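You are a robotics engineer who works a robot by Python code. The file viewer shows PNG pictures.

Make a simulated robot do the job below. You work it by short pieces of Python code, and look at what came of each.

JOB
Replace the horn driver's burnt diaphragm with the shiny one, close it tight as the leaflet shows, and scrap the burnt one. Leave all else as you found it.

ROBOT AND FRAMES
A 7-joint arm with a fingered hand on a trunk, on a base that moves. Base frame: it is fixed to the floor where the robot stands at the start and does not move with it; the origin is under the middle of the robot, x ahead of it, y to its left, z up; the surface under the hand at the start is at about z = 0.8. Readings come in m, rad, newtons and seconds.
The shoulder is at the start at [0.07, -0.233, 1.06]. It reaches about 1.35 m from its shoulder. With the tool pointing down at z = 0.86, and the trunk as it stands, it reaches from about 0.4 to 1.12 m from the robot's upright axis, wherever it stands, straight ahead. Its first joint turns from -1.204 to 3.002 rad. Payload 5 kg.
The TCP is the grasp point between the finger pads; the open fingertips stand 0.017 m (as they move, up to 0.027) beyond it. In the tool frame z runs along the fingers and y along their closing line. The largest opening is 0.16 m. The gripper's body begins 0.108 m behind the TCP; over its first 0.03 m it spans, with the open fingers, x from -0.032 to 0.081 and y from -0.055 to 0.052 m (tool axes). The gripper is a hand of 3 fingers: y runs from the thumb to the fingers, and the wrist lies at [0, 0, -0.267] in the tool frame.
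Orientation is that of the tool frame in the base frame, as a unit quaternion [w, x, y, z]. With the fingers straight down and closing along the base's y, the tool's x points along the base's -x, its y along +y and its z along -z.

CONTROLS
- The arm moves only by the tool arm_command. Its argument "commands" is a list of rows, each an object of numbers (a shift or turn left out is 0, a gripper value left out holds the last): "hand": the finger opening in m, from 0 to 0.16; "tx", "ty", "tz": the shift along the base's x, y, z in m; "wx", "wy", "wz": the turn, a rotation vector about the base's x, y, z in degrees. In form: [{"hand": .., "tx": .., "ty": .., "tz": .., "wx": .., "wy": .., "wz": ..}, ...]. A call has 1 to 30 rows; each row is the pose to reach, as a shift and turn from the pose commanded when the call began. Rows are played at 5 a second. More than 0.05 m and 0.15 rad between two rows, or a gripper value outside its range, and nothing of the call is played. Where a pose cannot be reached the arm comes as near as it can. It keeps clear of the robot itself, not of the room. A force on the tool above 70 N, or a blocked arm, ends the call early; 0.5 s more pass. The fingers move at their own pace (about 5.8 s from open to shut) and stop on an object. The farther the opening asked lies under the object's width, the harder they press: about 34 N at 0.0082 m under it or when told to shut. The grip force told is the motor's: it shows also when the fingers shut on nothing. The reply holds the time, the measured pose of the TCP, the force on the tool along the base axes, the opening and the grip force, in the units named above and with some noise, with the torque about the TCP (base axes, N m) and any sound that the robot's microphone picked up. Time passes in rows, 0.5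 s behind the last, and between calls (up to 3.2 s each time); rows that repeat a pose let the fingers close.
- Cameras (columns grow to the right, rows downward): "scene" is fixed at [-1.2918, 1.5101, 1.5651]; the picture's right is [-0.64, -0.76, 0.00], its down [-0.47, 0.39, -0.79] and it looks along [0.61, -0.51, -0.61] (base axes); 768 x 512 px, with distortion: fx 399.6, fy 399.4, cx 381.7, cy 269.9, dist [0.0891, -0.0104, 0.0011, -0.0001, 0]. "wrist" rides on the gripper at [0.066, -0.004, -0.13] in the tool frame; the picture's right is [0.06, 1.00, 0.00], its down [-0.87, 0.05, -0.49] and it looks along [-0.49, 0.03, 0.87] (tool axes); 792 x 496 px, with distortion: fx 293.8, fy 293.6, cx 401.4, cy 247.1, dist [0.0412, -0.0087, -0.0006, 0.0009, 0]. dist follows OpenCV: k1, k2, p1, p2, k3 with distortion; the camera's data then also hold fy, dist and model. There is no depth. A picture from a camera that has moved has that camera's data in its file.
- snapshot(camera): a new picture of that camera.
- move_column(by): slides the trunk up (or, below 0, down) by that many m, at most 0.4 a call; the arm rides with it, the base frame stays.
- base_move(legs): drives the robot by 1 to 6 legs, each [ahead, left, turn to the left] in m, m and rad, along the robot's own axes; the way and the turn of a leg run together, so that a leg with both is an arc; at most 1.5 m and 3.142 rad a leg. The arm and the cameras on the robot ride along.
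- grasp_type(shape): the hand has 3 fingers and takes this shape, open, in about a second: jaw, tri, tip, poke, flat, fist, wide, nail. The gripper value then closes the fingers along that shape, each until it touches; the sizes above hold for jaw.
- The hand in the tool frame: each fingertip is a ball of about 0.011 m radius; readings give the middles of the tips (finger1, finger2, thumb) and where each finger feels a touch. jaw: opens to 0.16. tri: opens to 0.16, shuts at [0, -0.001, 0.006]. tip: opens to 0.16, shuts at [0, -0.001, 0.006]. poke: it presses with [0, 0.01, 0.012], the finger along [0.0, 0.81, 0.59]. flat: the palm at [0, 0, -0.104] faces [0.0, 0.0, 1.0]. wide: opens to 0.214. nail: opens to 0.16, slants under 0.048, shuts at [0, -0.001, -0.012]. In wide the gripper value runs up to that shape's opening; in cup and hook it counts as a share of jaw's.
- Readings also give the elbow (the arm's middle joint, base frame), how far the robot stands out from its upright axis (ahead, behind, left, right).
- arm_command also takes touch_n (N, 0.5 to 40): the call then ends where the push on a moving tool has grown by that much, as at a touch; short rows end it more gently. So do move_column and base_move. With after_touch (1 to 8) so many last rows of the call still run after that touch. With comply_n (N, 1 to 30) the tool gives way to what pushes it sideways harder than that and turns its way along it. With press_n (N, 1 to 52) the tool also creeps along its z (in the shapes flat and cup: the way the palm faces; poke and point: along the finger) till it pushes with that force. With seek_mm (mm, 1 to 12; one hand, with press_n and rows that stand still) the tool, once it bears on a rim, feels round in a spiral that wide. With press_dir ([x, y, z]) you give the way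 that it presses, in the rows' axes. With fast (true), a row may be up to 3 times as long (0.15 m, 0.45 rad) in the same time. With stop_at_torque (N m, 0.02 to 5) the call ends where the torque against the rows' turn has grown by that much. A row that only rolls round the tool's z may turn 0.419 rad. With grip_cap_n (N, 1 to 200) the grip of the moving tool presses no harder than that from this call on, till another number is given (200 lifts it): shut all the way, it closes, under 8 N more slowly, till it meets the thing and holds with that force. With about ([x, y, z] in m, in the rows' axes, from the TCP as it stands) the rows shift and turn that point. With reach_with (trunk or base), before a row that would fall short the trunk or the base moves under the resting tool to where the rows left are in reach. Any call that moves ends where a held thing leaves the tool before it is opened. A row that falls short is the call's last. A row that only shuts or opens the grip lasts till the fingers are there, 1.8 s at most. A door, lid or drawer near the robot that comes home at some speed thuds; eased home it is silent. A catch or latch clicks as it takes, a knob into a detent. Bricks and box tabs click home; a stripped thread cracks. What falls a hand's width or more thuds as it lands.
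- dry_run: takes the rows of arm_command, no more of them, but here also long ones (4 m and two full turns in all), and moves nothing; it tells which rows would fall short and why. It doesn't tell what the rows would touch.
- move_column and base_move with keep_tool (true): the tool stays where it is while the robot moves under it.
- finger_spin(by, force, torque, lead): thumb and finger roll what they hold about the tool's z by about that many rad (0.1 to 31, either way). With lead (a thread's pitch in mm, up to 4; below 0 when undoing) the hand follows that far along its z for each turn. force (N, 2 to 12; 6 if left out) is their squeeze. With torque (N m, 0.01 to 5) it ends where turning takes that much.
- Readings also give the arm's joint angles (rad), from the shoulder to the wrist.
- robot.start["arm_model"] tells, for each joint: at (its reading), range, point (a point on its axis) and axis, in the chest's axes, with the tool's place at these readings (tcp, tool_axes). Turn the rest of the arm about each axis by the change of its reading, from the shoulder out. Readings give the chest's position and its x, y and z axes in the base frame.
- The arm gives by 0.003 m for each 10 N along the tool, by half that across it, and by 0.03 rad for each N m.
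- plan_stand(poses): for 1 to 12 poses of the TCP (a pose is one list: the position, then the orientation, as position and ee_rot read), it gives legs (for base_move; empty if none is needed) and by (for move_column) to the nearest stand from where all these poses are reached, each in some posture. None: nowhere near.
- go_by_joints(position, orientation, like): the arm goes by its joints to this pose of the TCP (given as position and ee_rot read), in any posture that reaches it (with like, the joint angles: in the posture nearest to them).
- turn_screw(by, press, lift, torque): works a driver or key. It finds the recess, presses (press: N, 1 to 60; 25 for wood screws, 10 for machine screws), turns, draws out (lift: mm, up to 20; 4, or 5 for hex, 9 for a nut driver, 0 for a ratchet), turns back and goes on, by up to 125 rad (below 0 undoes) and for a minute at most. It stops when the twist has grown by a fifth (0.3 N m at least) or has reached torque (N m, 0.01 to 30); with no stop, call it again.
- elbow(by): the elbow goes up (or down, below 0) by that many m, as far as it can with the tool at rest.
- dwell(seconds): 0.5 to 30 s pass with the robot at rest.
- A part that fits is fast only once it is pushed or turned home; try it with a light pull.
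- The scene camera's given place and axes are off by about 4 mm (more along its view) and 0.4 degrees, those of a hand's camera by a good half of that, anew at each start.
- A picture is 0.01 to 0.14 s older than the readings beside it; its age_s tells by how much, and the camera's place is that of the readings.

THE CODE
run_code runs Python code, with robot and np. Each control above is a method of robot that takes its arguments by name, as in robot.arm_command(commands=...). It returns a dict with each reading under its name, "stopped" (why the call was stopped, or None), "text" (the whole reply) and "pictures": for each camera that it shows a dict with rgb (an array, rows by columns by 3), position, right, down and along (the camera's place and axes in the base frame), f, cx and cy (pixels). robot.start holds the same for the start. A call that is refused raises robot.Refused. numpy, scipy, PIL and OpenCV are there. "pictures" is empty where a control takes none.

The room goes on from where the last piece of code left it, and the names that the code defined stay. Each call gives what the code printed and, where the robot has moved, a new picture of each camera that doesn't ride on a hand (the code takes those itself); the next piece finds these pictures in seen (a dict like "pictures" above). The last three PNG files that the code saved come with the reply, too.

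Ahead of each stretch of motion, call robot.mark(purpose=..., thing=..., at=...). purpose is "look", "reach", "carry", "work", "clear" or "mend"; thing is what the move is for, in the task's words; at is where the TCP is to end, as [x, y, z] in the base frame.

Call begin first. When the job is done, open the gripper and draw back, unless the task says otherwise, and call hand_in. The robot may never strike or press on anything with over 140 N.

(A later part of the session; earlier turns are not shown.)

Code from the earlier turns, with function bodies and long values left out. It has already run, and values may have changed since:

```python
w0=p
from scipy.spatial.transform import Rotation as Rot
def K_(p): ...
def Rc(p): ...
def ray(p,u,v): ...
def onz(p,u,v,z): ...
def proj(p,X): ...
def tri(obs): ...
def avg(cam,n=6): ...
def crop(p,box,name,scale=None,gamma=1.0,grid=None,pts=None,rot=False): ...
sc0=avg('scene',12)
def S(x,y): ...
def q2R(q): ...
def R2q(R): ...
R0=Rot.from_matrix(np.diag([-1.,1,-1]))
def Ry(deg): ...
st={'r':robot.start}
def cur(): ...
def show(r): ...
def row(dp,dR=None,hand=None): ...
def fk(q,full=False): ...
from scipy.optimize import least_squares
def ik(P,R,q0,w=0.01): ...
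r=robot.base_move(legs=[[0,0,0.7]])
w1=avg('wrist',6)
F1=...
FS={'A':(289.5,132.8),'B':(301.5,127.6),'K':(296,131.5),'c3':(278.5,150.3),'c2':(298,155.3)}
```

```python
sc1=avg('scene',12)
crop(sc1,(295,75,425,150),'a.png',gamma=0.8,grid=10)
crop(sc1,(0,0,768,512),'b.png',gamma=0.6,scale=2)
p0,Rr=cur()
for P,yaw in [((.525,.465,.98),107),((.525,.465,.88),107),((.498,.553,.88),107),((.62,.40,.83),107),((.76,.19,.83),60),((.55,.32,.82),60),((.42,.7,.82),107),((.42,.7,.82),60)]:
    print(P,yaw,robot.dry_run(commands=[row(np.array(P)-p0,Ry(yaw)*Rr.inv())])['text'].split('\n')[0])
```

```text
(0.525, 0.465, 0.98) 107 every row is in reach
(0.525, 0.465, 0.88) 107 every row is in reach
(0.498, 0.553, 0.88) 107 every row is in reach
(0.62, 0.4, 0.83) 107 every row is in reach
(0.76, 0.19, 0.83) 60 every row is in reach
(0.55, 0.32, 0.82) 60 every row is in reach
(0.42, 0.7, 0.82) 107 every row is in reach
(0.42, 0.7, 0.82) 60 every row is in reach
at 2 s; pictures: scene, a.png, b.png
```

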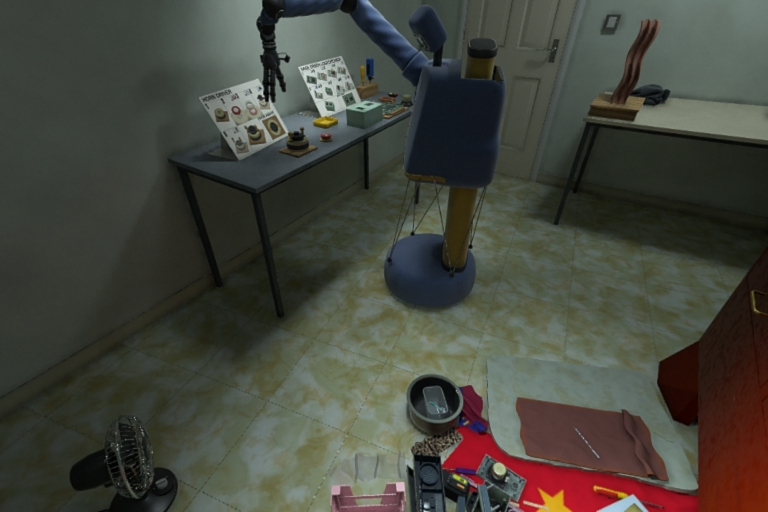

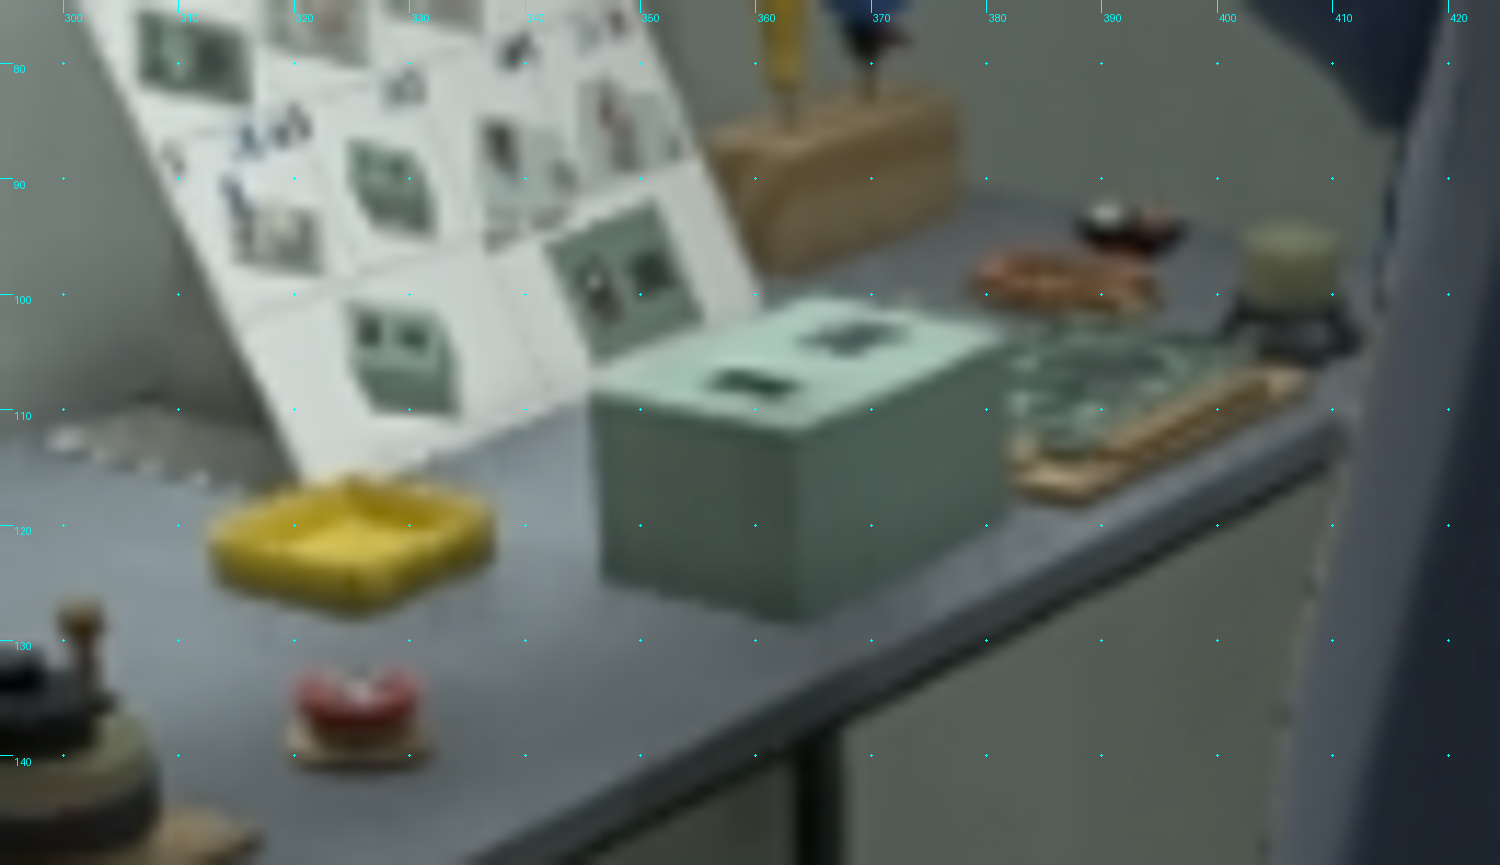

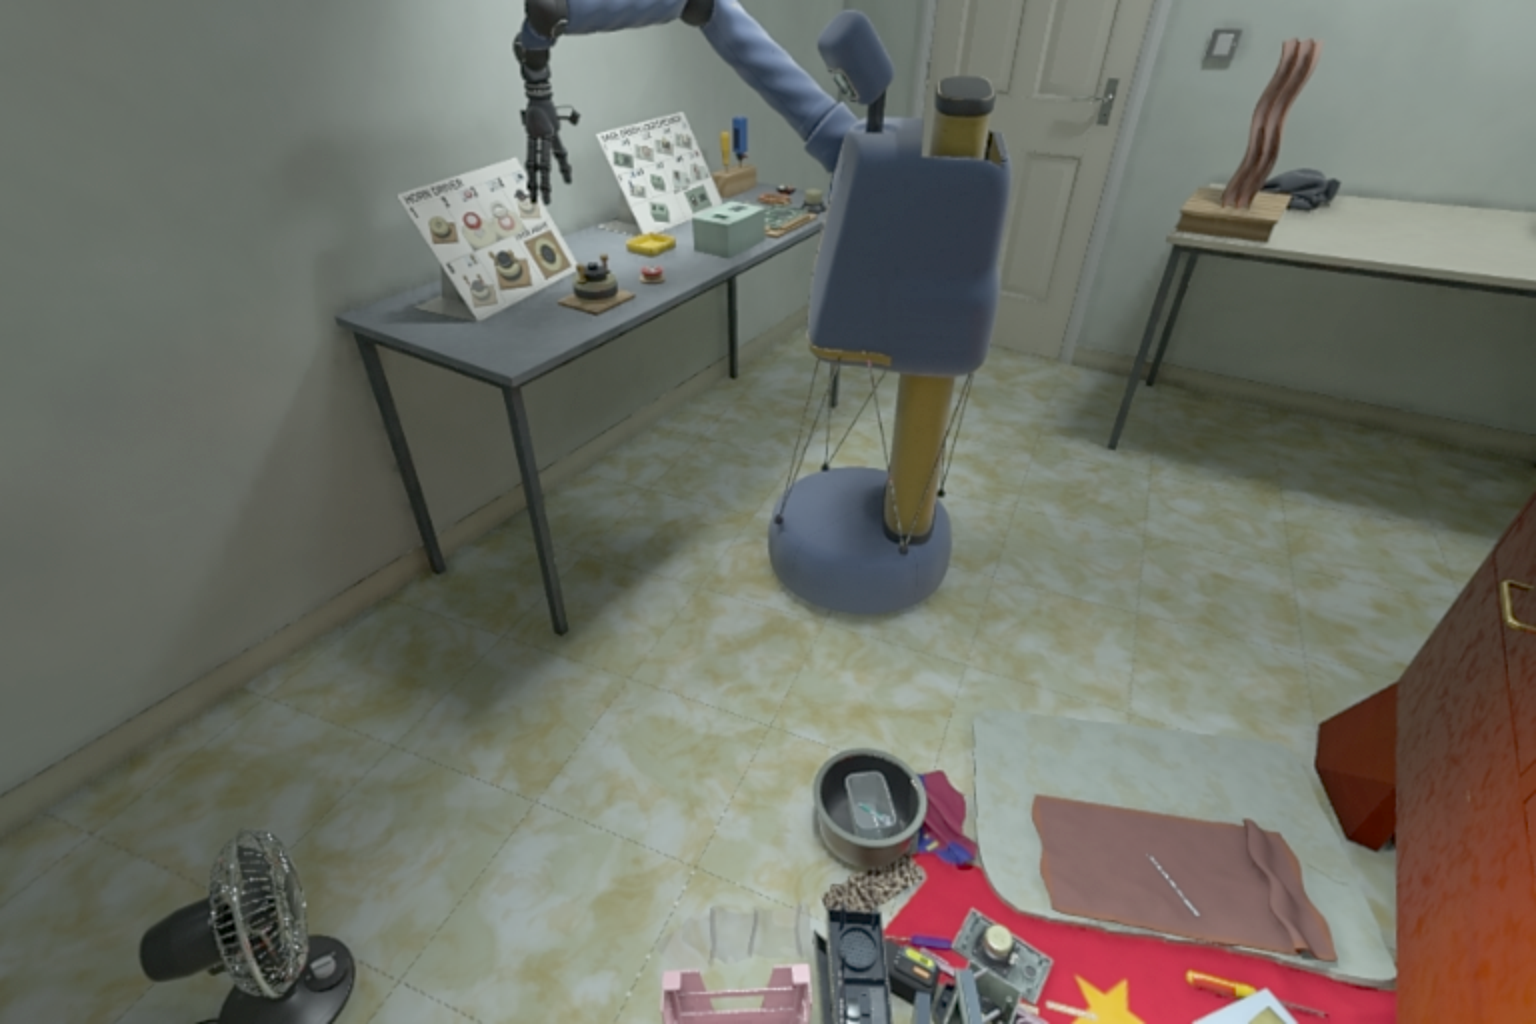

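```python
from scipy.interpolate import CubicSpline
def path_rows(pts,R=None,hand=None,step=0.035,rstep=0.12,nmin=3,rwin=(0,1),blend=0.02,hwin=0.0,hold=0):
    p0,Rr=cur()
    P=[p0]+[np.array(x,float) for x in pts]
    # polyline with rounded corners
    dense=[P[0]]
    for i in range(1,len(P)):
        if i<len(P)-1:
            a,b,c=P[i-1],P[i],P[i+1]
            la,lc=np.linalg.norm(b-a),np.linalg.norm(c-b)
            s=b+(a-b)/la*min(blend,la/2); e=b+(c-b)/lc*min(blend,lc/2)
            for t in np.linspace(0,1,9): dense.append((1-t)**2*s+2*t*(1-t)*b+t*t*e)
        else: dense.append(P[i])
    dense=np.array(dense); L=np.r_[0,np.cumsum(np.linalg.norm(np.diff(dense,axis=0),axis=1))]
    rv=(R*Rr.inv()).as_rotvec() if R is not None else np.zeros(3)
    n=int(max(nmin,np.ceil(1.5*L[-1]/step),np.ceil(1.5*np.linalg.norm(rv)/rstep/(rwin[1]-rwin[0]))))
    n=min(n,30-hold)
    rows=[]
    for k in range(1,n+1):
        t=k/n; s=t*t*(3-2*t)
        p=np.array([np.interp(s*L[-1],L,dense[:,j]) for j in range(3)])
        sr=np.clip((s-rwin[0])/(rwin[1]-rwin[0]),0,1)
        rows.append(row(p-p0,Rot.from_rotvec(rv*sr),hand if s>=hwin else None))
    return rows+[rows[-1]]*hold
def cmd(rows,quiet=False,**kw):
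    r=robot.arm_command(commands=rows,**kw); st['r']=r
    if not quiet: show(r)
    return r
def go(pts,R=None,hand=None,opts={},**kw): return cmd(path_rows(pts,R,hand,**kw),**opts)
def look(n=4):
    p=avg('wrist',n); p['tcp'],p['R']=cur(); p['tips']=st['r']['fingertips']; return p
robot.mark(purpose='reach',thing='right thumb nut',at=[0.525,0.465,0.885])
r=robot.grasp_type(shape='tip'); st['r']=r; show(r)
r=go([(.525,.465,.97)],Ry(107),hand=0.05)
w2=look()
crop(w2,(0,0,792,496),'w.png',scale=2,gamma=0.8,grid=50)
```

```text
t 3.2 pos [0.5858, 0.545, 1.0614] ypr [39.99  0.11  0.04] F [-0.4, 1.0, 0.4] M [0.01, 0.0, -0.03] w 0.1599 g 0.0 stop None
  tips [[0.0149, 0.09, 0.0061], [-0.0156, 0.0897, 0.0065], [0.0, -0.0923, 0.0042]] q [2.276, 0.162, -1.963, 1.398, -1.461, 0.723, 1.136]
t 7.3 pos [0.5226, 0.4666, 0.9708] ypr [107.25   0.     0.  ] F [0.2, -0.1, 0.5] M [-0.04, -0.04, 0.01] w 0.0495 g 0.1 stop None
  tips [[0.0151, 0.0344, 0.0059], [-0.0152, 0.0346, 0.0059], [0.0, -0.037, 0.0051]] q [2.361, 0.262, -2.082, 1.82, -1.114, 0.663, 0.344]
   {"joints allow a turn about the tool's z of": [2.618, -3.491]}
at 7 s; pictures: scene, w.png
```

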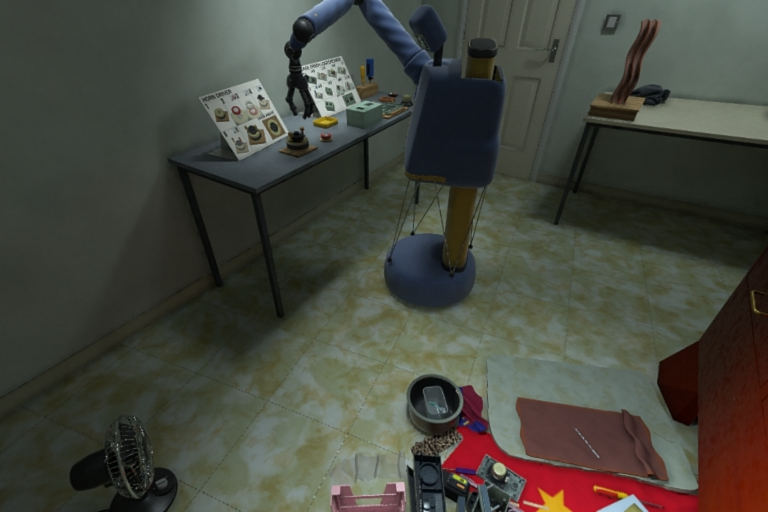

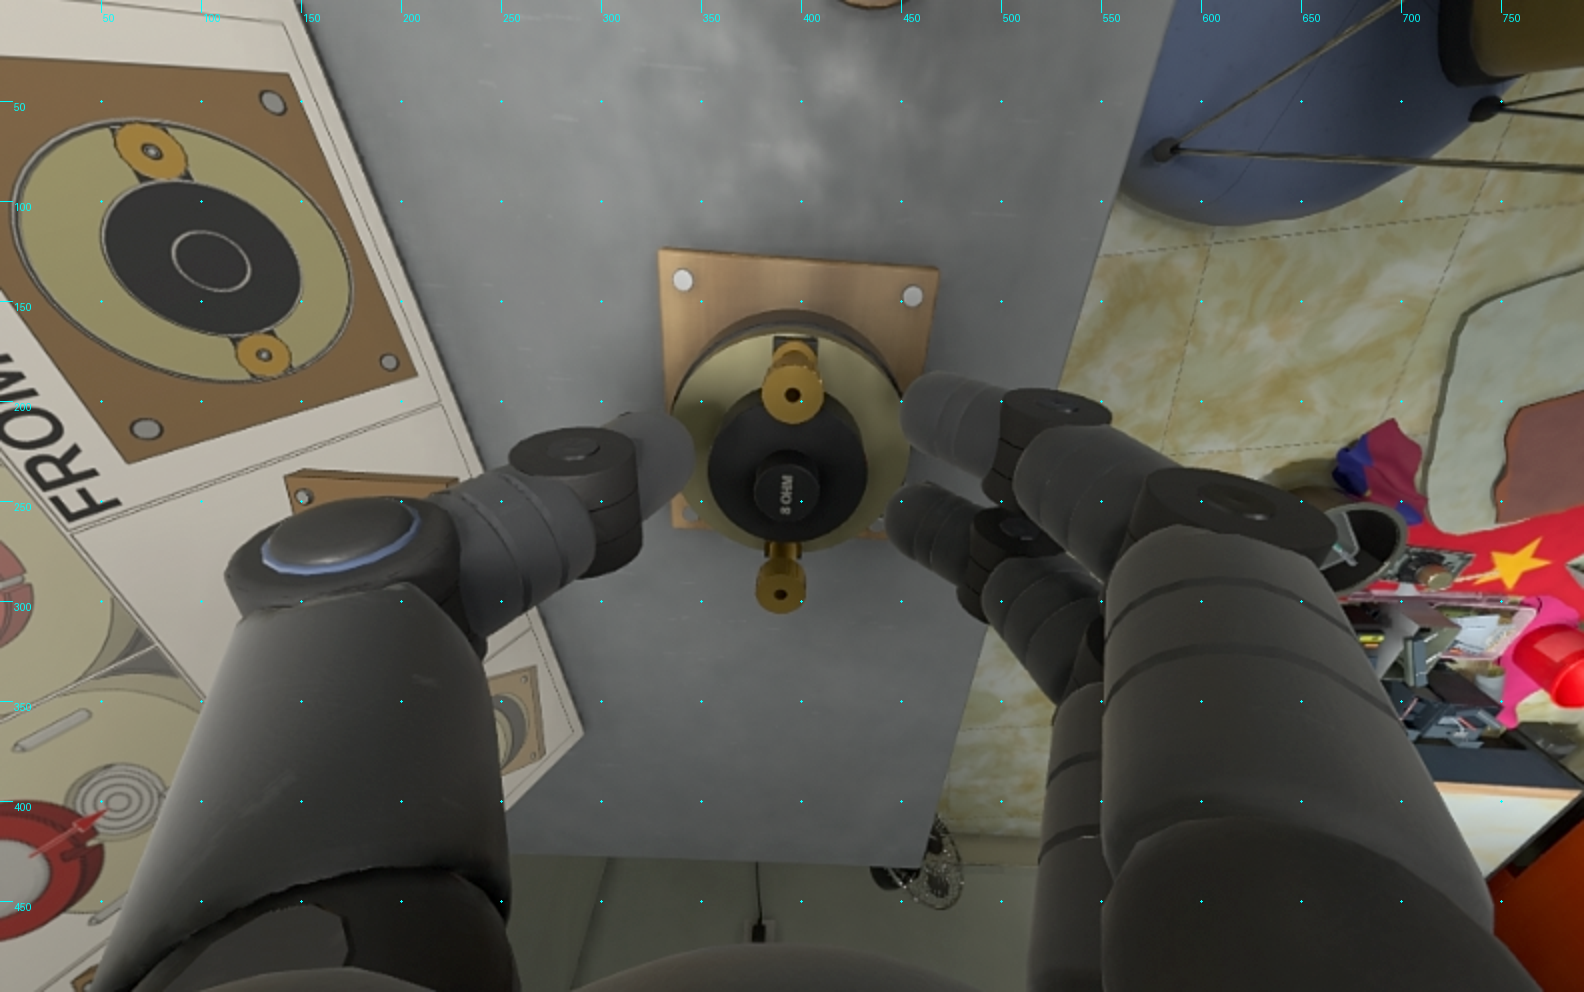

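```python
crop(w2,(320,115,480,315),'a.png',gamma=0.7,grid=10)
s=robot.snapshot(camera='wrist'); print(s.keys())
# camera in tool frame from start
R_s=q2R(robot.start['ee_rot']).as_matrix()
camT=R_s.T@(w0['position']-np.array(robot.start['position'])); camR=R_s.T@Rc(w0)
print(camT,camR)
def tcp_of(p):
    R=Rc(p)@np.linalg.inv(camR); return p['position']-R@camT,(Rot.from_matrix(R)*R0.inv()).as_euler('ZYX',degrees=True)
for i in range(4): print(tcp_of(robot.snapshot(camera='wrist')['pictures']['wrist']))
print(tcp_of(w1),tcp_of(w2))
def blob(p,u,v,r,dark=True):
    g=p['rgb'].astype(float).mean(2)
    for it in range(3):
        yy,xx=np.mgrid[:g.shape[0],:g.shape[1]]; m=(xx-u)**2+(yy-v)**2<=r*r
        a=g[m]; l,h=np.percentile(a,5),np.percentile(a,95); w=(h-a) if dark else (a-l); w=np.clip((w/(h-l)-.35)/.3,0,1)
        u,v=(xx[m]*w).sum()/w.sum(),(yy[m]*w).sum()/w.sum()
    return u,v
F1['B']=blob(w1,*F1['B'],7);F1['A']=blob(w1,*F1['A'],7);F1['s1']=blob(w1,*F1['s1'],8,False)
F2={'B':blob(w2,396,197,7),'A':blob(w2,390,297,6),'s1':blob(w2,341,140,8,False),'s4':blob(w2,456,148,8,False),'K':(393,246.5),'c1':(328.7,124.5)}
print(F2)
for k in F2:
    if k in F1: print(k,tri([(w1,*F1[k]),(w2,*F2[k])]))
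```

```text
dict_keys(['stopped', 'text', 'taken', 'pictures'])
[ 0.0677 -0.0057 -0.13  ] [[ 0.062  -0.8699 -0.4893]
 [ 0.9981  0.0529  0.0324]
 [-0.0023 -0.4903  0.8715]]
(array([0.5213, 0.4664, 0.9705]), array([107.1709,  -0.1376,  -0.1566]))
(array([0.5213, 0.4664, 0.9705]), array([107.1709,  -0.1376,  -0.1566]))
(array([0.5213, 0.4664, 0.9705]), array([107.1709,  -0.1376,  -0.1566]))
(array([0.5213, 0.4664, 0.9705]), array([107.1709,  -0.1376,  -0.1566]))
(array([0.5859, 0.5451, 1.0621]), array([40.1879, -0.0448, -0.084 ])) (array([0.5213, 0.4664, 0.9705]), array([107.1709,  -0.1376,  -0.1566]))
{'B': (np.float64(395.9015432364859), np.float64(197.07000603500296)), 'A': (np.float64(389.85599460581795), np.float64(296.84548451313225)), 's1': (np.float64(340.5964099572625), np.float64(139.42398707822215)), 's4': (np.float64(456.0215353927494), np.float64(147.66566466301686)), 'K': (393, 246.5), 'c1': (328.7, 124.5)}
B (array([0.5258, 0.4672, 0.9139]), [array([-0.2,  0.4]), array([0.5, 0.1])])
A (array([0.5006, 0.5496, 0.9117]), [array([-0.4,  0.6]), array([0.6, 0.1])])
s1 (array([0.5804, 0.4645, 0.8278]), [array([-0.,  0.]), array([0., 0.])])
K (array([0.5132, 0.5078, 0.9055]), [array([-0.4,  0.6]), array([0.6, 0.1])])
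c1 (array([0.5938, 0.4573, 0.8237]), [array([ 0.1, -0.1]), array([-0.2, -0.1])])
at 7 s; pictures: a.png
```

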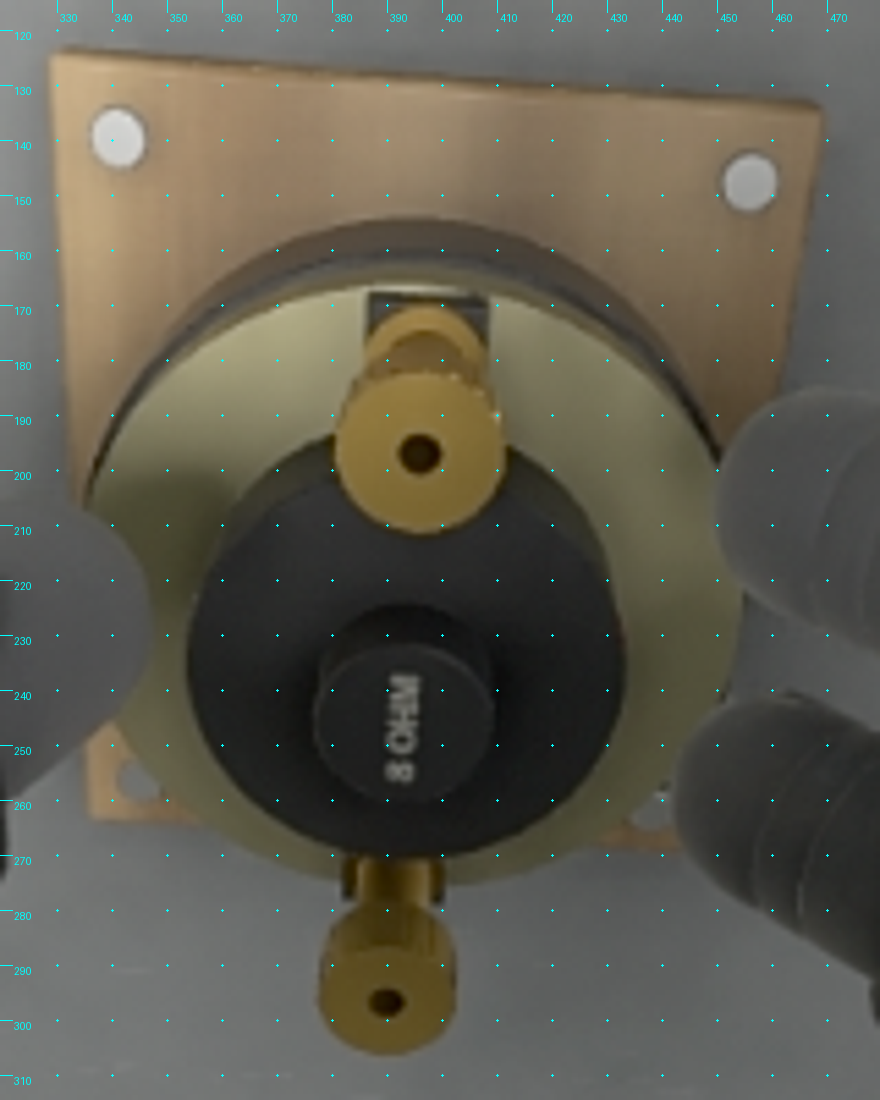

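```python
camN=np.array([0.066,-0.004,-0.13])
U,_,Vt=np.linalg.svd(camR); camRn=U@Vt
def toolcam(p,t=None,R=None):
    t=camN if t is None else t; R=camRn if R is None else R
    d=dict(p); d['position']=np.array(t); d['right'],d['down'],d['along']=R.T; return d
def sph(p,c,r,n=72):
    c=np.array(c,float);o=p['position'];d=c-o;D=np.linalg.norm(d);d/=D
    a=np.cross(d,[0,1,0.1]);a/=np.linalg.norm(a);b=np.cross(d,a);th=np.linspace(0,2*np.pi,n,endpoint=False)
    s=r/D; return proj(p,o+0.1*(np.sqrt(1-s*s)*d+s*(np.outer(np.cos(th),a)+np.outer(np.sin(th),b))))
def circ(c,r,n=72):
    th=np.linspace(0,2*np.pi,n,endpoint=False); return np.array(c)+r*np.c_[np.cos(th),np.sin(th),0*th]
tc=toolcam(w2)
pts=np.vstack([sph(tc,c,0.011) for c in w2['tips']]+[proj(w2,circ([.5258,.4672,z],r)) for z,r in [(.9139,.01),(.9,.01),(.875,.008)]]+[proj(w2,circ([.5132,.5084,z],r)) for z,r in [(.9055,.012),(.889,.032),(.865,.05)]])
crop(w2,(280,150,520,320),'a.png',gamma=0.7,grid=10,pts=pts)
tc=toolcam(w0)
pts=np.vstack([sph(tc,c,0.011) for c in robot.start['fingertips']])
crop(w0,(150,160,650,320),'b.png',gamma=0.6,grid=10,pts=pts)
```

```text
at 7 s; pictures: a.png, b.png
```

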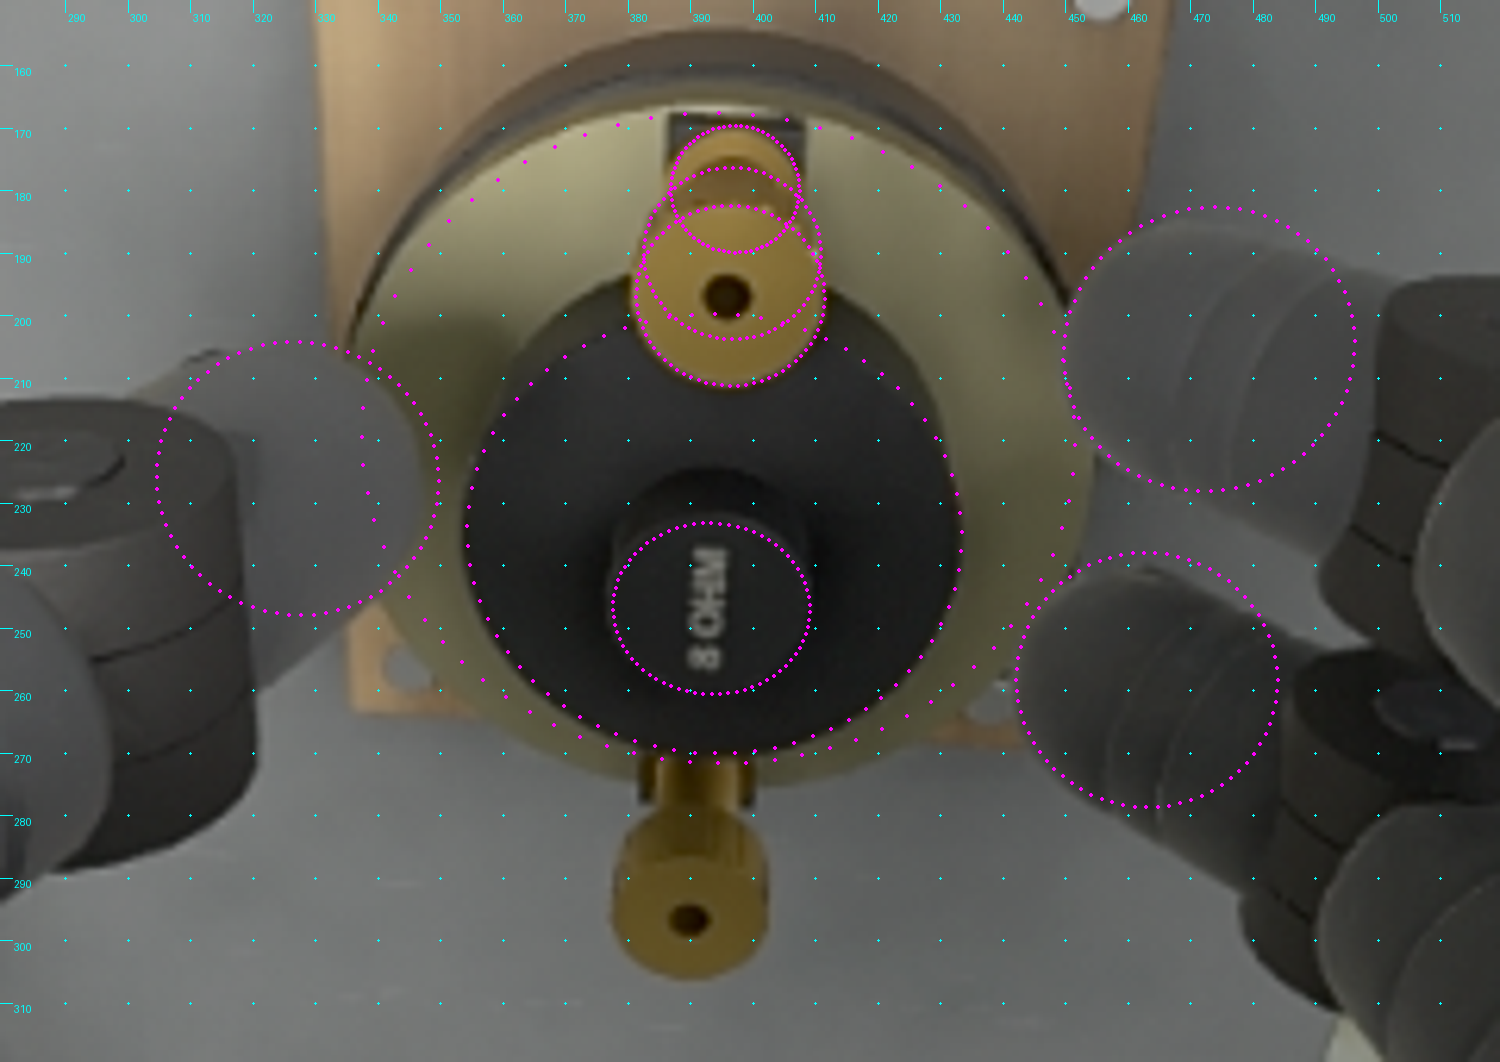

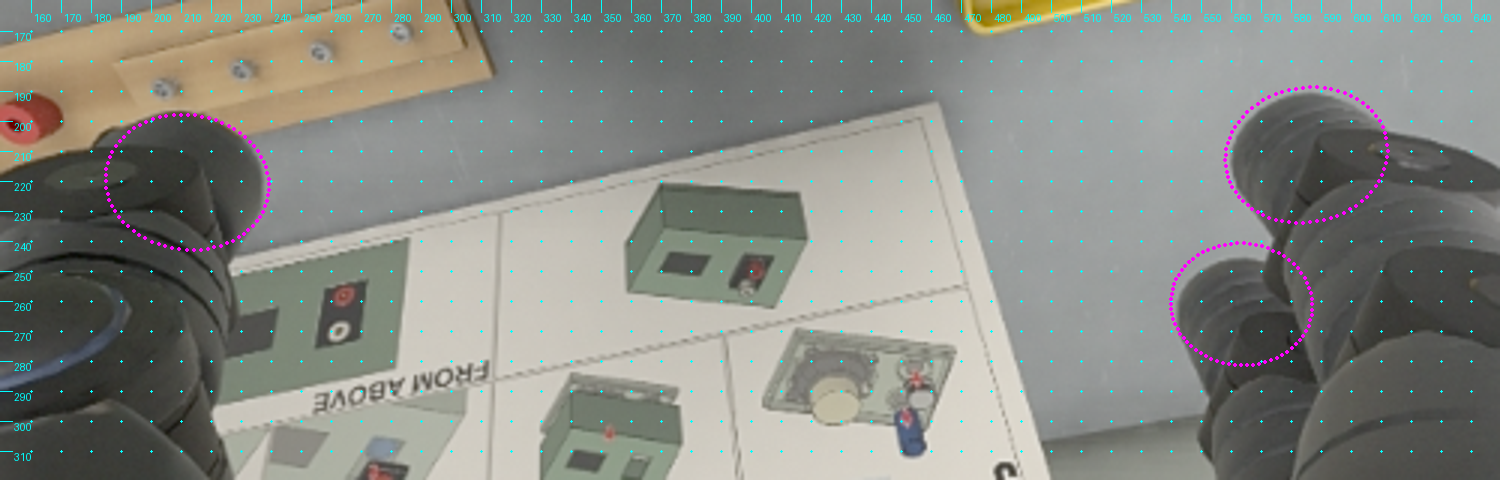

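```python
def tcp_of(p):
    R=Rc(p)@camRn.T; return p['position']-R@camN,Rot.from_matrix(R)
def ypr(R): return np.round((R*R0.inv()).as_euler('ZYX',degrees=True),2)
def cur(): return tcp_of(robot.snapshot(camera='wrist')['pictures']['wrist'])
def intool(p,X):
    t,R=tcp_of(p); return R.inv().apply(np.array(X)-t)
B=onz(w2,*F2['B'],.9132);A=onz(w2,*F2['A'],.9125); print(A,B,np.linalg.norm(A-B),np.degrees(np.arctan2(*(A-B)[[1,0]])))
RN=Ry(107); yT=RN.apply([0,1,0]); xT=RN.apply([1,0,0])
r=go([B-0.001*yT],RN,hand=0.036,step=0.02)
w3=look(); print(w3['tcp'],ypr(w3['R']),intool(w3,B))
crop(w3,(250,140,550,400),'a.png',gamma=0.7,grid=10,pts=proj(w3,circ(B,.01)))
```

```text
[0.5012 0.5491 0.9125] [0.526  0.4675 0.9132] 0.08531988922692925 106.89414146465195
t 8.8 pos [0.5272, 0.4674, 0.9132] ypr [106.83   0.14   0.18] F [0.0, 0.5, -1.0] M [0.03, 0.0, -0.02] w 0.0358 g 0.0 stop None
  tips [[0.0151, 0.0281, 0.0063], [-0.0149, 0.0279, 0.006], [0.0002, -0.0306, 0.0047]] q [2.295, 0.26, -2.101, 1.847, -1.075, 0.585, 0.382]
   {"joints allow a turn about the tool's z of": [2.618, -3.491]}
[0.5246 0.4691 0.9153] [106.88   0.05   0.06] [ 0.002  -0.0009  0.0022]
at 9 s; pictures: scene, a.png
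```

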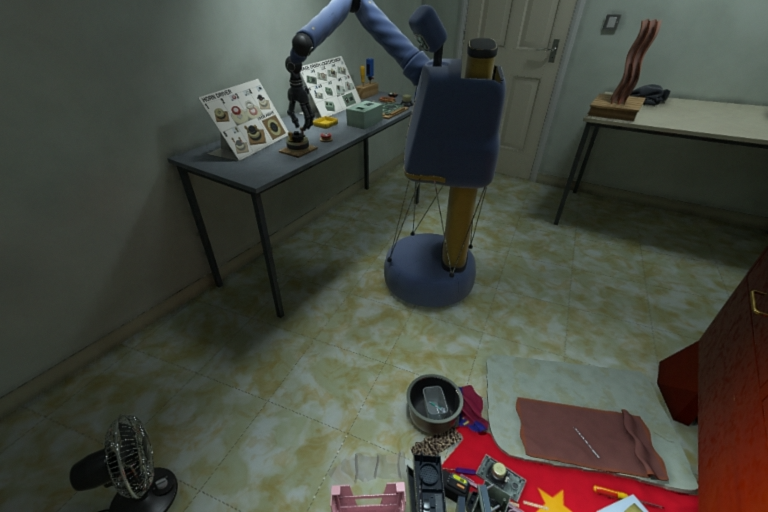

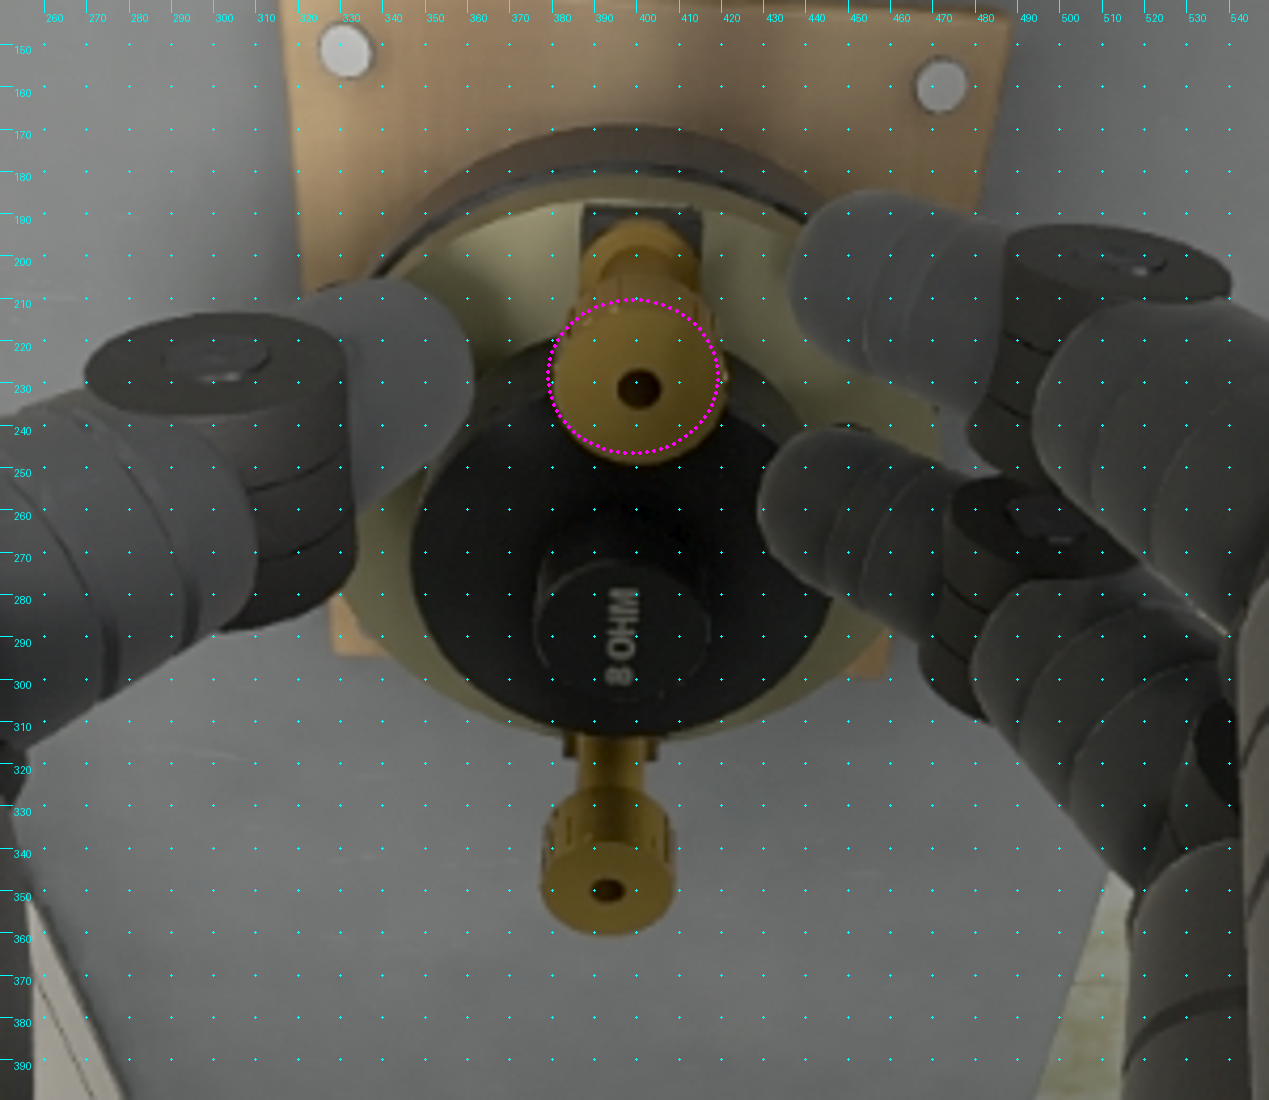

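```python
print(r['pictures'].keys()); print(r['text'])
if 'wrist' in r['pictures']: print(tcp_of(r['pictures']['wrist'])[0])
F3={'B':blob(w3,400.5,231.5,8),'A':blob(w3,393,350,6),'s1':blob(w3,331,152,9,False),'s4':blob(w3,472,160,9,False)}
tc=toolcam(w3)
for z in (-.002,0,.002): print(onz(tc,*F3['B'],z),onz(tc,*F3['A'],z))
def posed(p,t,R):
    d=dict(p); d['position']=np.array(t)+R.apply(camN); d['right'],d['down'],d['along']=(R.as_matrix()@camRn).T; return d
w3r=posed(w3,r['position'],q2R(r['ee_rot']))
print(proj(w3r,[B,A]),F3)
```

```text
dict_keys([])
t: 8.8
position: [0.5272, 0.4674, 0.9132]
ee_rot: [0.002, 0.803, -0.596, 0.0]
force: [0.0, 0.5, -1.0]
moment: [0.03, 0.0, -0.02]
width: 0.0358
grip_force: 0.0
shape: tip
fingertips: [[0.0151, 0.0281, 0.0063], [-0.0149, 0.0279, 0.006], [0.0002, -0.0306, 0.0047]]
joint angles: [2.295, 0.26, -2.101, 1.847, -1.075, 0.585, 0.382]
elbow: [0.6034, 0.0518, 1.4108]
joints allow a turn about the tool's z of: [2.618, -3.491]
trunk travel left (down, up): [-0.45, 0.49]
robot x, y, heading: [-0.0003, -0.0019, 0.697]
stands out: [0.785, 0.28, 0.28, 0.435]
chest position: [0.0061, 0.0011, 1.06]
chest axes: [[0.7645, 0.6446, -0.0044], [-0.6446, 0.7646, 0.0022], [0.0048, 0.0012, 1.0]]
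[ 0.0027 -0.     -0.002 ] [-0.0792  0.0003 -0.002 ]
[0.0018 0.     0.    ] [-0.0815  0.0004  0.    ]
[0.0008 0.0001 0.002 ] [-0.0838  0.0005  0.002 ]
[[402.744  235.5798]
 [394.3169 354.113 ]] {'B': (np.float64(400.87465465465465), np.float64(231.59885885885885)), 'A': (np.float64(393.4058417419012), np.float64(350.0262347318109)), 's1': (np.float64(329.7677671378112), np.float64(151.29103048926837)), 's4': (np.float64(472.1115877687434), np.float64(159.81044545318503))}
at 9 s; pictures: none, as the robot has not moved
```

```python
r=cmd([row([0,0,-.0015],hand=.026),row([0,0,-.0025],hand=.026)])
robot.mark(purpose='work',thing='right thumb nut',at=[0.526,0.4675,0.925])
r=robot.finger_spin(by=-12.6,lead=-0.8,force=8); st['r']=r; print(r['text'])
w4=look(); print(w4['tcp'],ypr(w4['R']))
crop(w4,(250,140,550,400),'a.png',gamma=0.7,grid=10)
```

```text
t 9.6 pos [0.5259, 0.4679, 0.9117] ypr [106.83   0.14   0.18] F [-0.2, -0.3, 0.0] M [-0.05, 0.02, -0.03] w 0.0255 g 0.1 stop None
  tips [[0.0147, 0.0217, 0.0061], [-0.0151, 0.0217, 0.0058], [-0.0002, -0.022, 0.0042]] q [2.292, 0.26, -2.101, 1.848, -1.075, 0.579, 0.382]
   {"joints allow a turn about the tool's z of": [2.618, -3.491]}
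t: 36.6
position: [0.5239, 0.4693, 0.9196]
ee_rot: [0.001, 0.803, -0.596, -0.003]
force: [-1.4, 1.0, 0.5]
mean force: [0.91, 0.05, 1.5]
moment: [0.03, -0.01, 0.0]
width: 0.0003
grip_force: 8.0
shape: tip
fingertips: [[0.0152, 0.0088, 0.0045], [-0.0151, 0.0069, 0.0051], [-0.001, -0.0091, 0.003]]
touch: [[0.0093, 0.0043, 0.018], [-0.0087, 0.004, 0.0167], [-0.0012, -0.0094, 0.0164]]
joint angles: [2.126, 0.323, -1.85, 1.813, -1.347, 0.487, 0.307]
elbow: [0.6555, 0.058, 1.337]
trunk travel left (down, up): [-0.449, 0.491]
robot x, y, heading: [-0.0003, -0.0019, 0.697]
stands out: [0.773, 0.28, 0.28, 0.461]
chest position: [0.0055, 0.0007, 1.0574]
chest axes: [[0.7645, 0.6446, -0.0045], [-0.6446, 0.7645, 0.0023], [0.0049, 0.0012, 1.0]]
fingers rolled: -6.283
strokes: 3
stopped: the grip shut on nothing
[0.5225 0.4694 0.921 ] [106.95  -0.3    0.3 ]
at 37 s; pictures: scene, a.png
```

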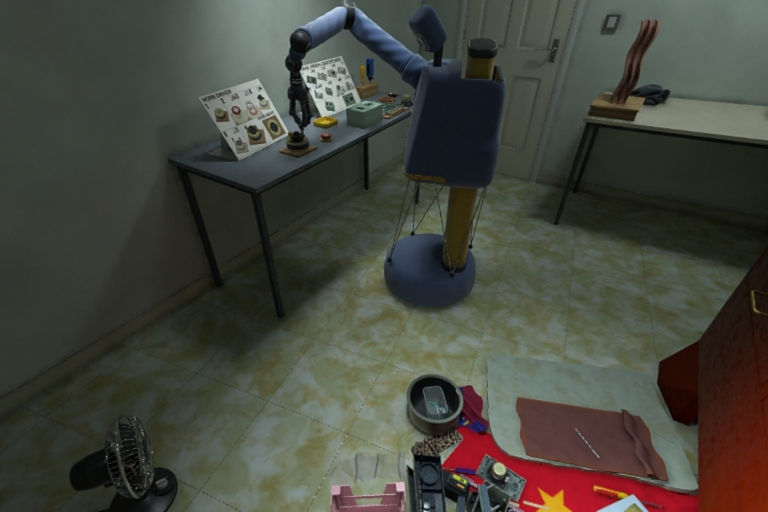

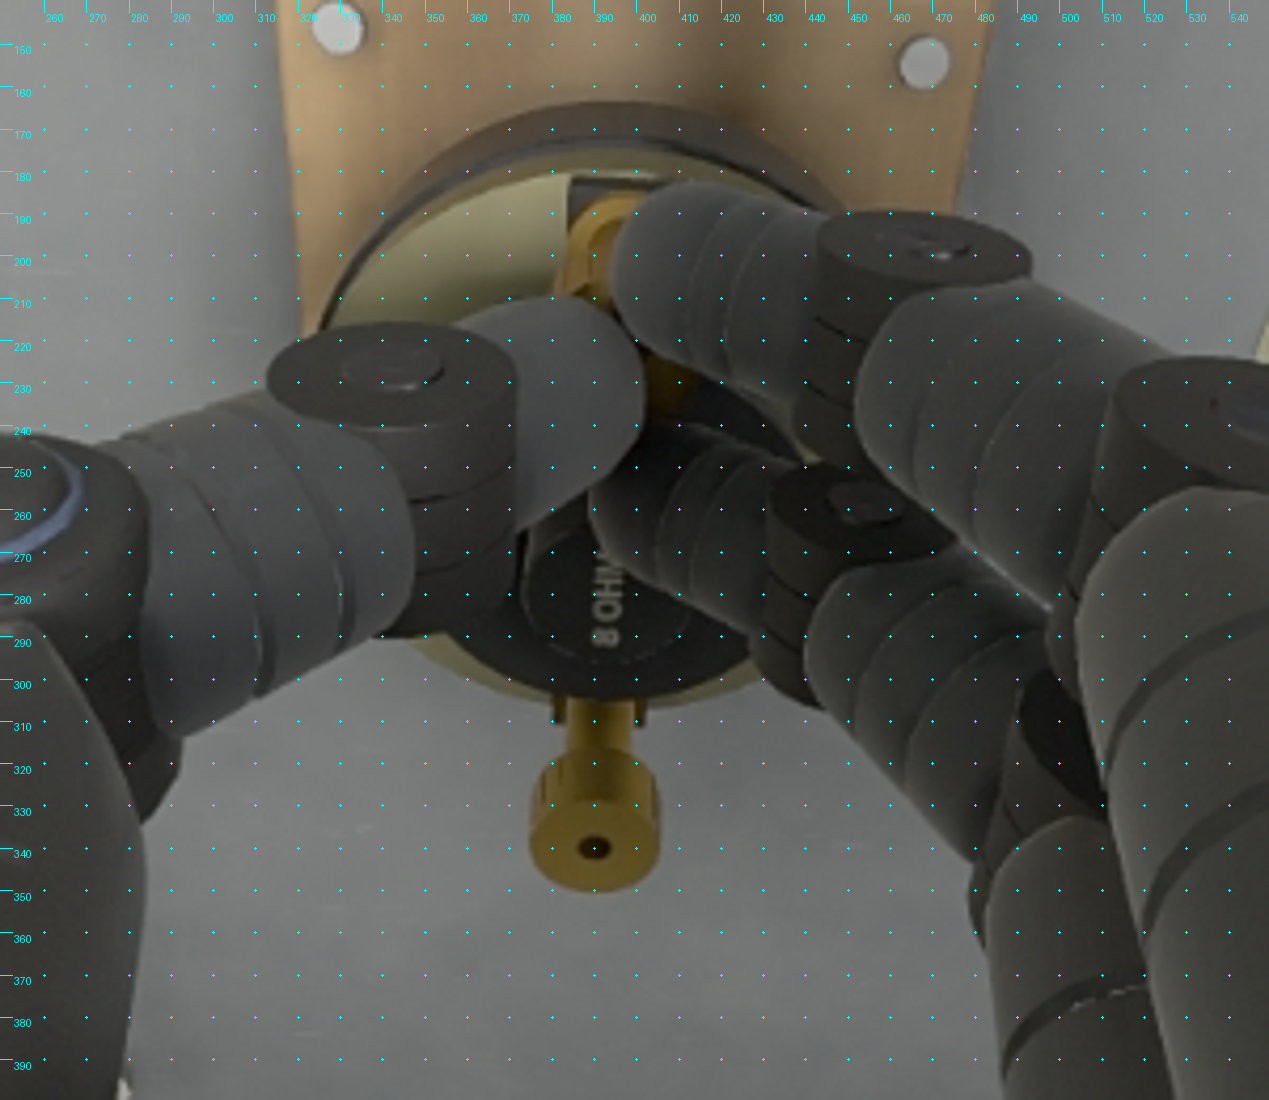

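```python
F4={'A':blob(w4,390,340,6),'s1':blob(w4,329.5,146,9,False),'s4':blob(w4,468,154.5,9,False)}
F1['s2']=blob(w1,*F1['s2'],8,False)
w1['rd']=([0.5857,0.545,1.0615]);w2['rd']=[0.5226,0.4666,0.9708];w3['rd']=[0.5266,0.4677,0.9137];w4['rd']=[0.5239,0.4693,0.9196];w0['rd']=robot.start['position']
F0={'leaf':(1477/2-.5,219/2-.5)}
views=[(w0,F0),(w1,F1),(w2,F2),(w3,F3),(w4,F4)]
def ba(views,extra=None,verbose=True):
    from collections import Counter
    c=Counter(k for p,F in views for k in F); names=[k for k in c if c[k]>1]
    X0=[tri([(p,*F[k]) for p,F in views if k in F])[0] for k in names]
    base=[]
    for p,F in views:
        t,R=tcp_of(p); base.append(((t+np.array(p.get('rd',t)))/2,R))
    n=len(views)
    def un(x):
        X=dict(zip(names,x[6+6*n:].reshape(-1,3))); cams=[]
        for i,(p,F) in enumerate(views):
            d=x[6+6*i:12+6*i]; t=base[i][0]+d[:3]; R=Rot.from_rotvec(d[3:])*base[i][1]
            q=dict(p); q['position']=t+R.apply(camN+x[:3]); q['right'],q['down'],q['along']=(R.as_matrix()@Rot.from_rotvec(x[3:6]).as_matrix()@camRn).T; q['tcp']=t;q['R']=R; cams.append(q)
        return X,cams
    def f(x):
        X,cams=un(x); res=[x[:3]/.002,x[3:6]/.004]
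        for i,(p,F) in enumerate(views):
            d=x[6+6*i:12+6*i]; res+=[d[:3]/.0008,d[3:]/.002]
            ks=[k for k in F if k in X]
            if ks: res.append(((proj(cams[i],[X[k] for k in ks])-np.array([F[k] for k in ks]))/np.array([[1.0 if k in('leaf','K') else .3] for k in ks])).ravel())
        if extra: res.append(np.atleast_1d(extra(X,cams,x)))
        return np.concatenate(res)
    s=least_squares(f,np.r_[np.zeros(6+6*n),np.ravel(X0)],x_scale=0.001)
    X,cams=un(s.x); sd=np.sqrt(np.diag(np.linalg.inv(s.jac.T@s.jac)))
    if verbose:
        print('cost',s.cost,'mount',s.x[:6],sd[:6])
        for j,k in enumerate(names): print(k,X[k],sd[6+6*n+3*j:9+6*n+3*j])
        for c_ in cams: print(c_['tcp'],ypr(c_['R']))
    return X,cams,s.x[:6]
X,cams,m=ba(views); print(np.linalg.norm(X['A']-X['B']),np.linalg.norm(X['s1']-X['s4']),cams[4]['R'].inv().apply(X['B']-cams[4]['tcp']))
X,cams,m=ba(views,lambda X,c,x:(c[4]['R'].inv().apply(X['B']-c[4]['tcp'])-[.0004,.0003,.0148])/.0008); print(np.linalg.norm(X['A']-X['B']),np.linalg.norm(X['s1']-X['s4']))
```

```text
cost 3.0671954280479383 mount [-0.0003  0.0006  0.     -0.0009  0.0009  0.0012] [0.0012 0.0012 0.002  0.0033 0.0032 0.0033]
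leaf [0.745  0.4228 0.8089] [0.0018 0.0018 0.0029]
B [0.5247 0.4686 0.9104] [0.0012 0.0009 0.0031]
A [0.4993 0.5519 0.909 ] [0.0014 0.0013 0.0027]
K [0.512  0.5096 0.9025] [0.0014 0.0014 0.0037]
s1 [0.5802 0.4658 0.8232] [0.0009 0.001  0.0045]
c1 [0.5938 0.4584 0.8182] [0.0009 0.001  0.0049]
s4 [0.4806 0.4355 0.8234] [0.0023 0.0012 0.0069]
[0.7998 0.0389 1.0616] [-0.01 -0.01 -0.1 ]
[0.5856 0.5439 1.0617] [40.16 -0.03 -0.08]
[0.523  0.4655 0.9707] [107.25  -0.12  -0.23]
[0.5256 0.4685 0.9143] [106.82   0.05   0.14]
[0.5231 0.4697 0.9204] [106.94  -0.32   0.29]
0.08708681711238492 0.10414094256403685 [ 0.0016 -0.0012  0.01  ]
cost 4.554266762149594 mount [ 0.0003  0.0016  0.0015 -0.0019 -0.0002  0.0004] [0.001  0.0009 0.0014 0.0032 0.0031 0.0032]
leaf [0.7442 0.4241 0.8076] [0.0017 0.0016 0.0026]
B [0.5233 0.4691 0.9057] [0.0007 0.0007 0.0009]
A [0.4976 0.5531 0.9055] [0.0009 0.0009 0.0013]
K [0.5105 0.5106 0.8982] [0.001  0.0011 0.0026]
s1 [0.5798 0.4664 0.8166] [0.0007 0.0008 0.0023]
c1 [0.5936 0.4589 0.8114] [0.0008 0.0008 0.0027]
s4 [0.4786 0.4351 0.8186] [0.002  0.0011 0.0062]
[0.7998 0.0389 1.0616] [-0.   -0.   -0.11]
[0.5854 0.5439 1.0619] [40.18 -0.05 -0.1 ]
[0.5231 0.4655 0.971 ] [107.25  -0.11  -0.23]
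[0.5257 0.4685 0.914 ] [106.82   0.04   0.16]
[0.5232 0.4697 0.9202] [106.94  -0.32   0.3 ]
0.08782144716968102 0.1059251201187695
at 37 s; pictures: none, as the robot has not moved
```

```python
mount=m.copy(); XW=dict(X)
def cal(p,t=None,R=None):
    t0,R0_=tcp_of(p)
    if t is None: t=(t0+np.array(p.get('rd',t0)))/2
    if R is None: R=R0_
    q=dict(p); q['position']=np.array(t)+R.apply(camN+mount[:3]); q['right'],q['down'],q['along']=(R.as_matrix()@Rot.from_rotvec(mount[3:]).as_matrix()@camRn).T; q['tcp']=np.array(t);q['R']=R; return q
def tcam(p): return cal(p,np.zeros(3),Rot.identity())
def cur():
    t,R=tcp_of(robot.snapshot(camera='wrist')['pictures']['wrist']); r=st['r']
    return (t+np.array(r['position']))/2,Rot.concatenate([R,q2R(r['ee_rot'])]).mean()
def look(n=4):
    p=avg('wrist',n); p['tcp'],p['R']=cur(); p['tips']=st['r']['fingertips']; p['rd']=st['r']['position']; p['r']=st['r']; return p
robot.mark(purpose='mend',thing='right thumb nut',at=[0.5235,0.4693,0.903])
rows=[row([0,0,0],hand=.03)]+[row(np.array([.0005,-.0003,-.0175])*s,hand=.03) for s in (.25,.7,1)]
r=cmd(rows)
w5=look(); print(w5['tcp'],ypr(w5['R']))
F5={'B':blob(w5,400.5,237,8)}; print(F5,[onz(tcam(w5),*F5['B'],z) for z in (-.004,-.002,0)])
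c=cal(w5)
crop(w5,(250,140,550,400),'a.png',gamma=0.7,grid=10,pts=np.vstack([proj(c,circ(XW[k]-[0,0,dz],.0105)) for k in 'AB' for dz in (0,.014)]))
```

```text
t 38.4 pos [0.5243, 0.4702, 0.9029] ypr [106.83  -0.23   0.46] F [0.0, -0.3, -0.2] M [0.03, -0.01, 0.02] w 0.031 g 0.0 stop None
  tips [[0.0143, 0.025, 0.0062], [-0.0152, 0.0247, 0.0062], [0.0004, -0.0273, 0.0047]] q [2.168, 0.305, -1.944, 1.833, -1.244, 0.503, 0.339]
   {"joints allow a turn about the tool's z of": [2.618, -3.491]}
[0.5235 0.4701 0.9031] [106.89  -0.21   0.33]
{'B': (np.float64(398.4264927373446), np.float64(237.74071426748012))} [array([ 0.0015,  0.0007, -0.004 ]), array([ 0.0004,  0.0008, -0.002 ]), array([-0.0006,  0.0008,  0.    ])]
at 38 s; pictures: scene, a.png
```

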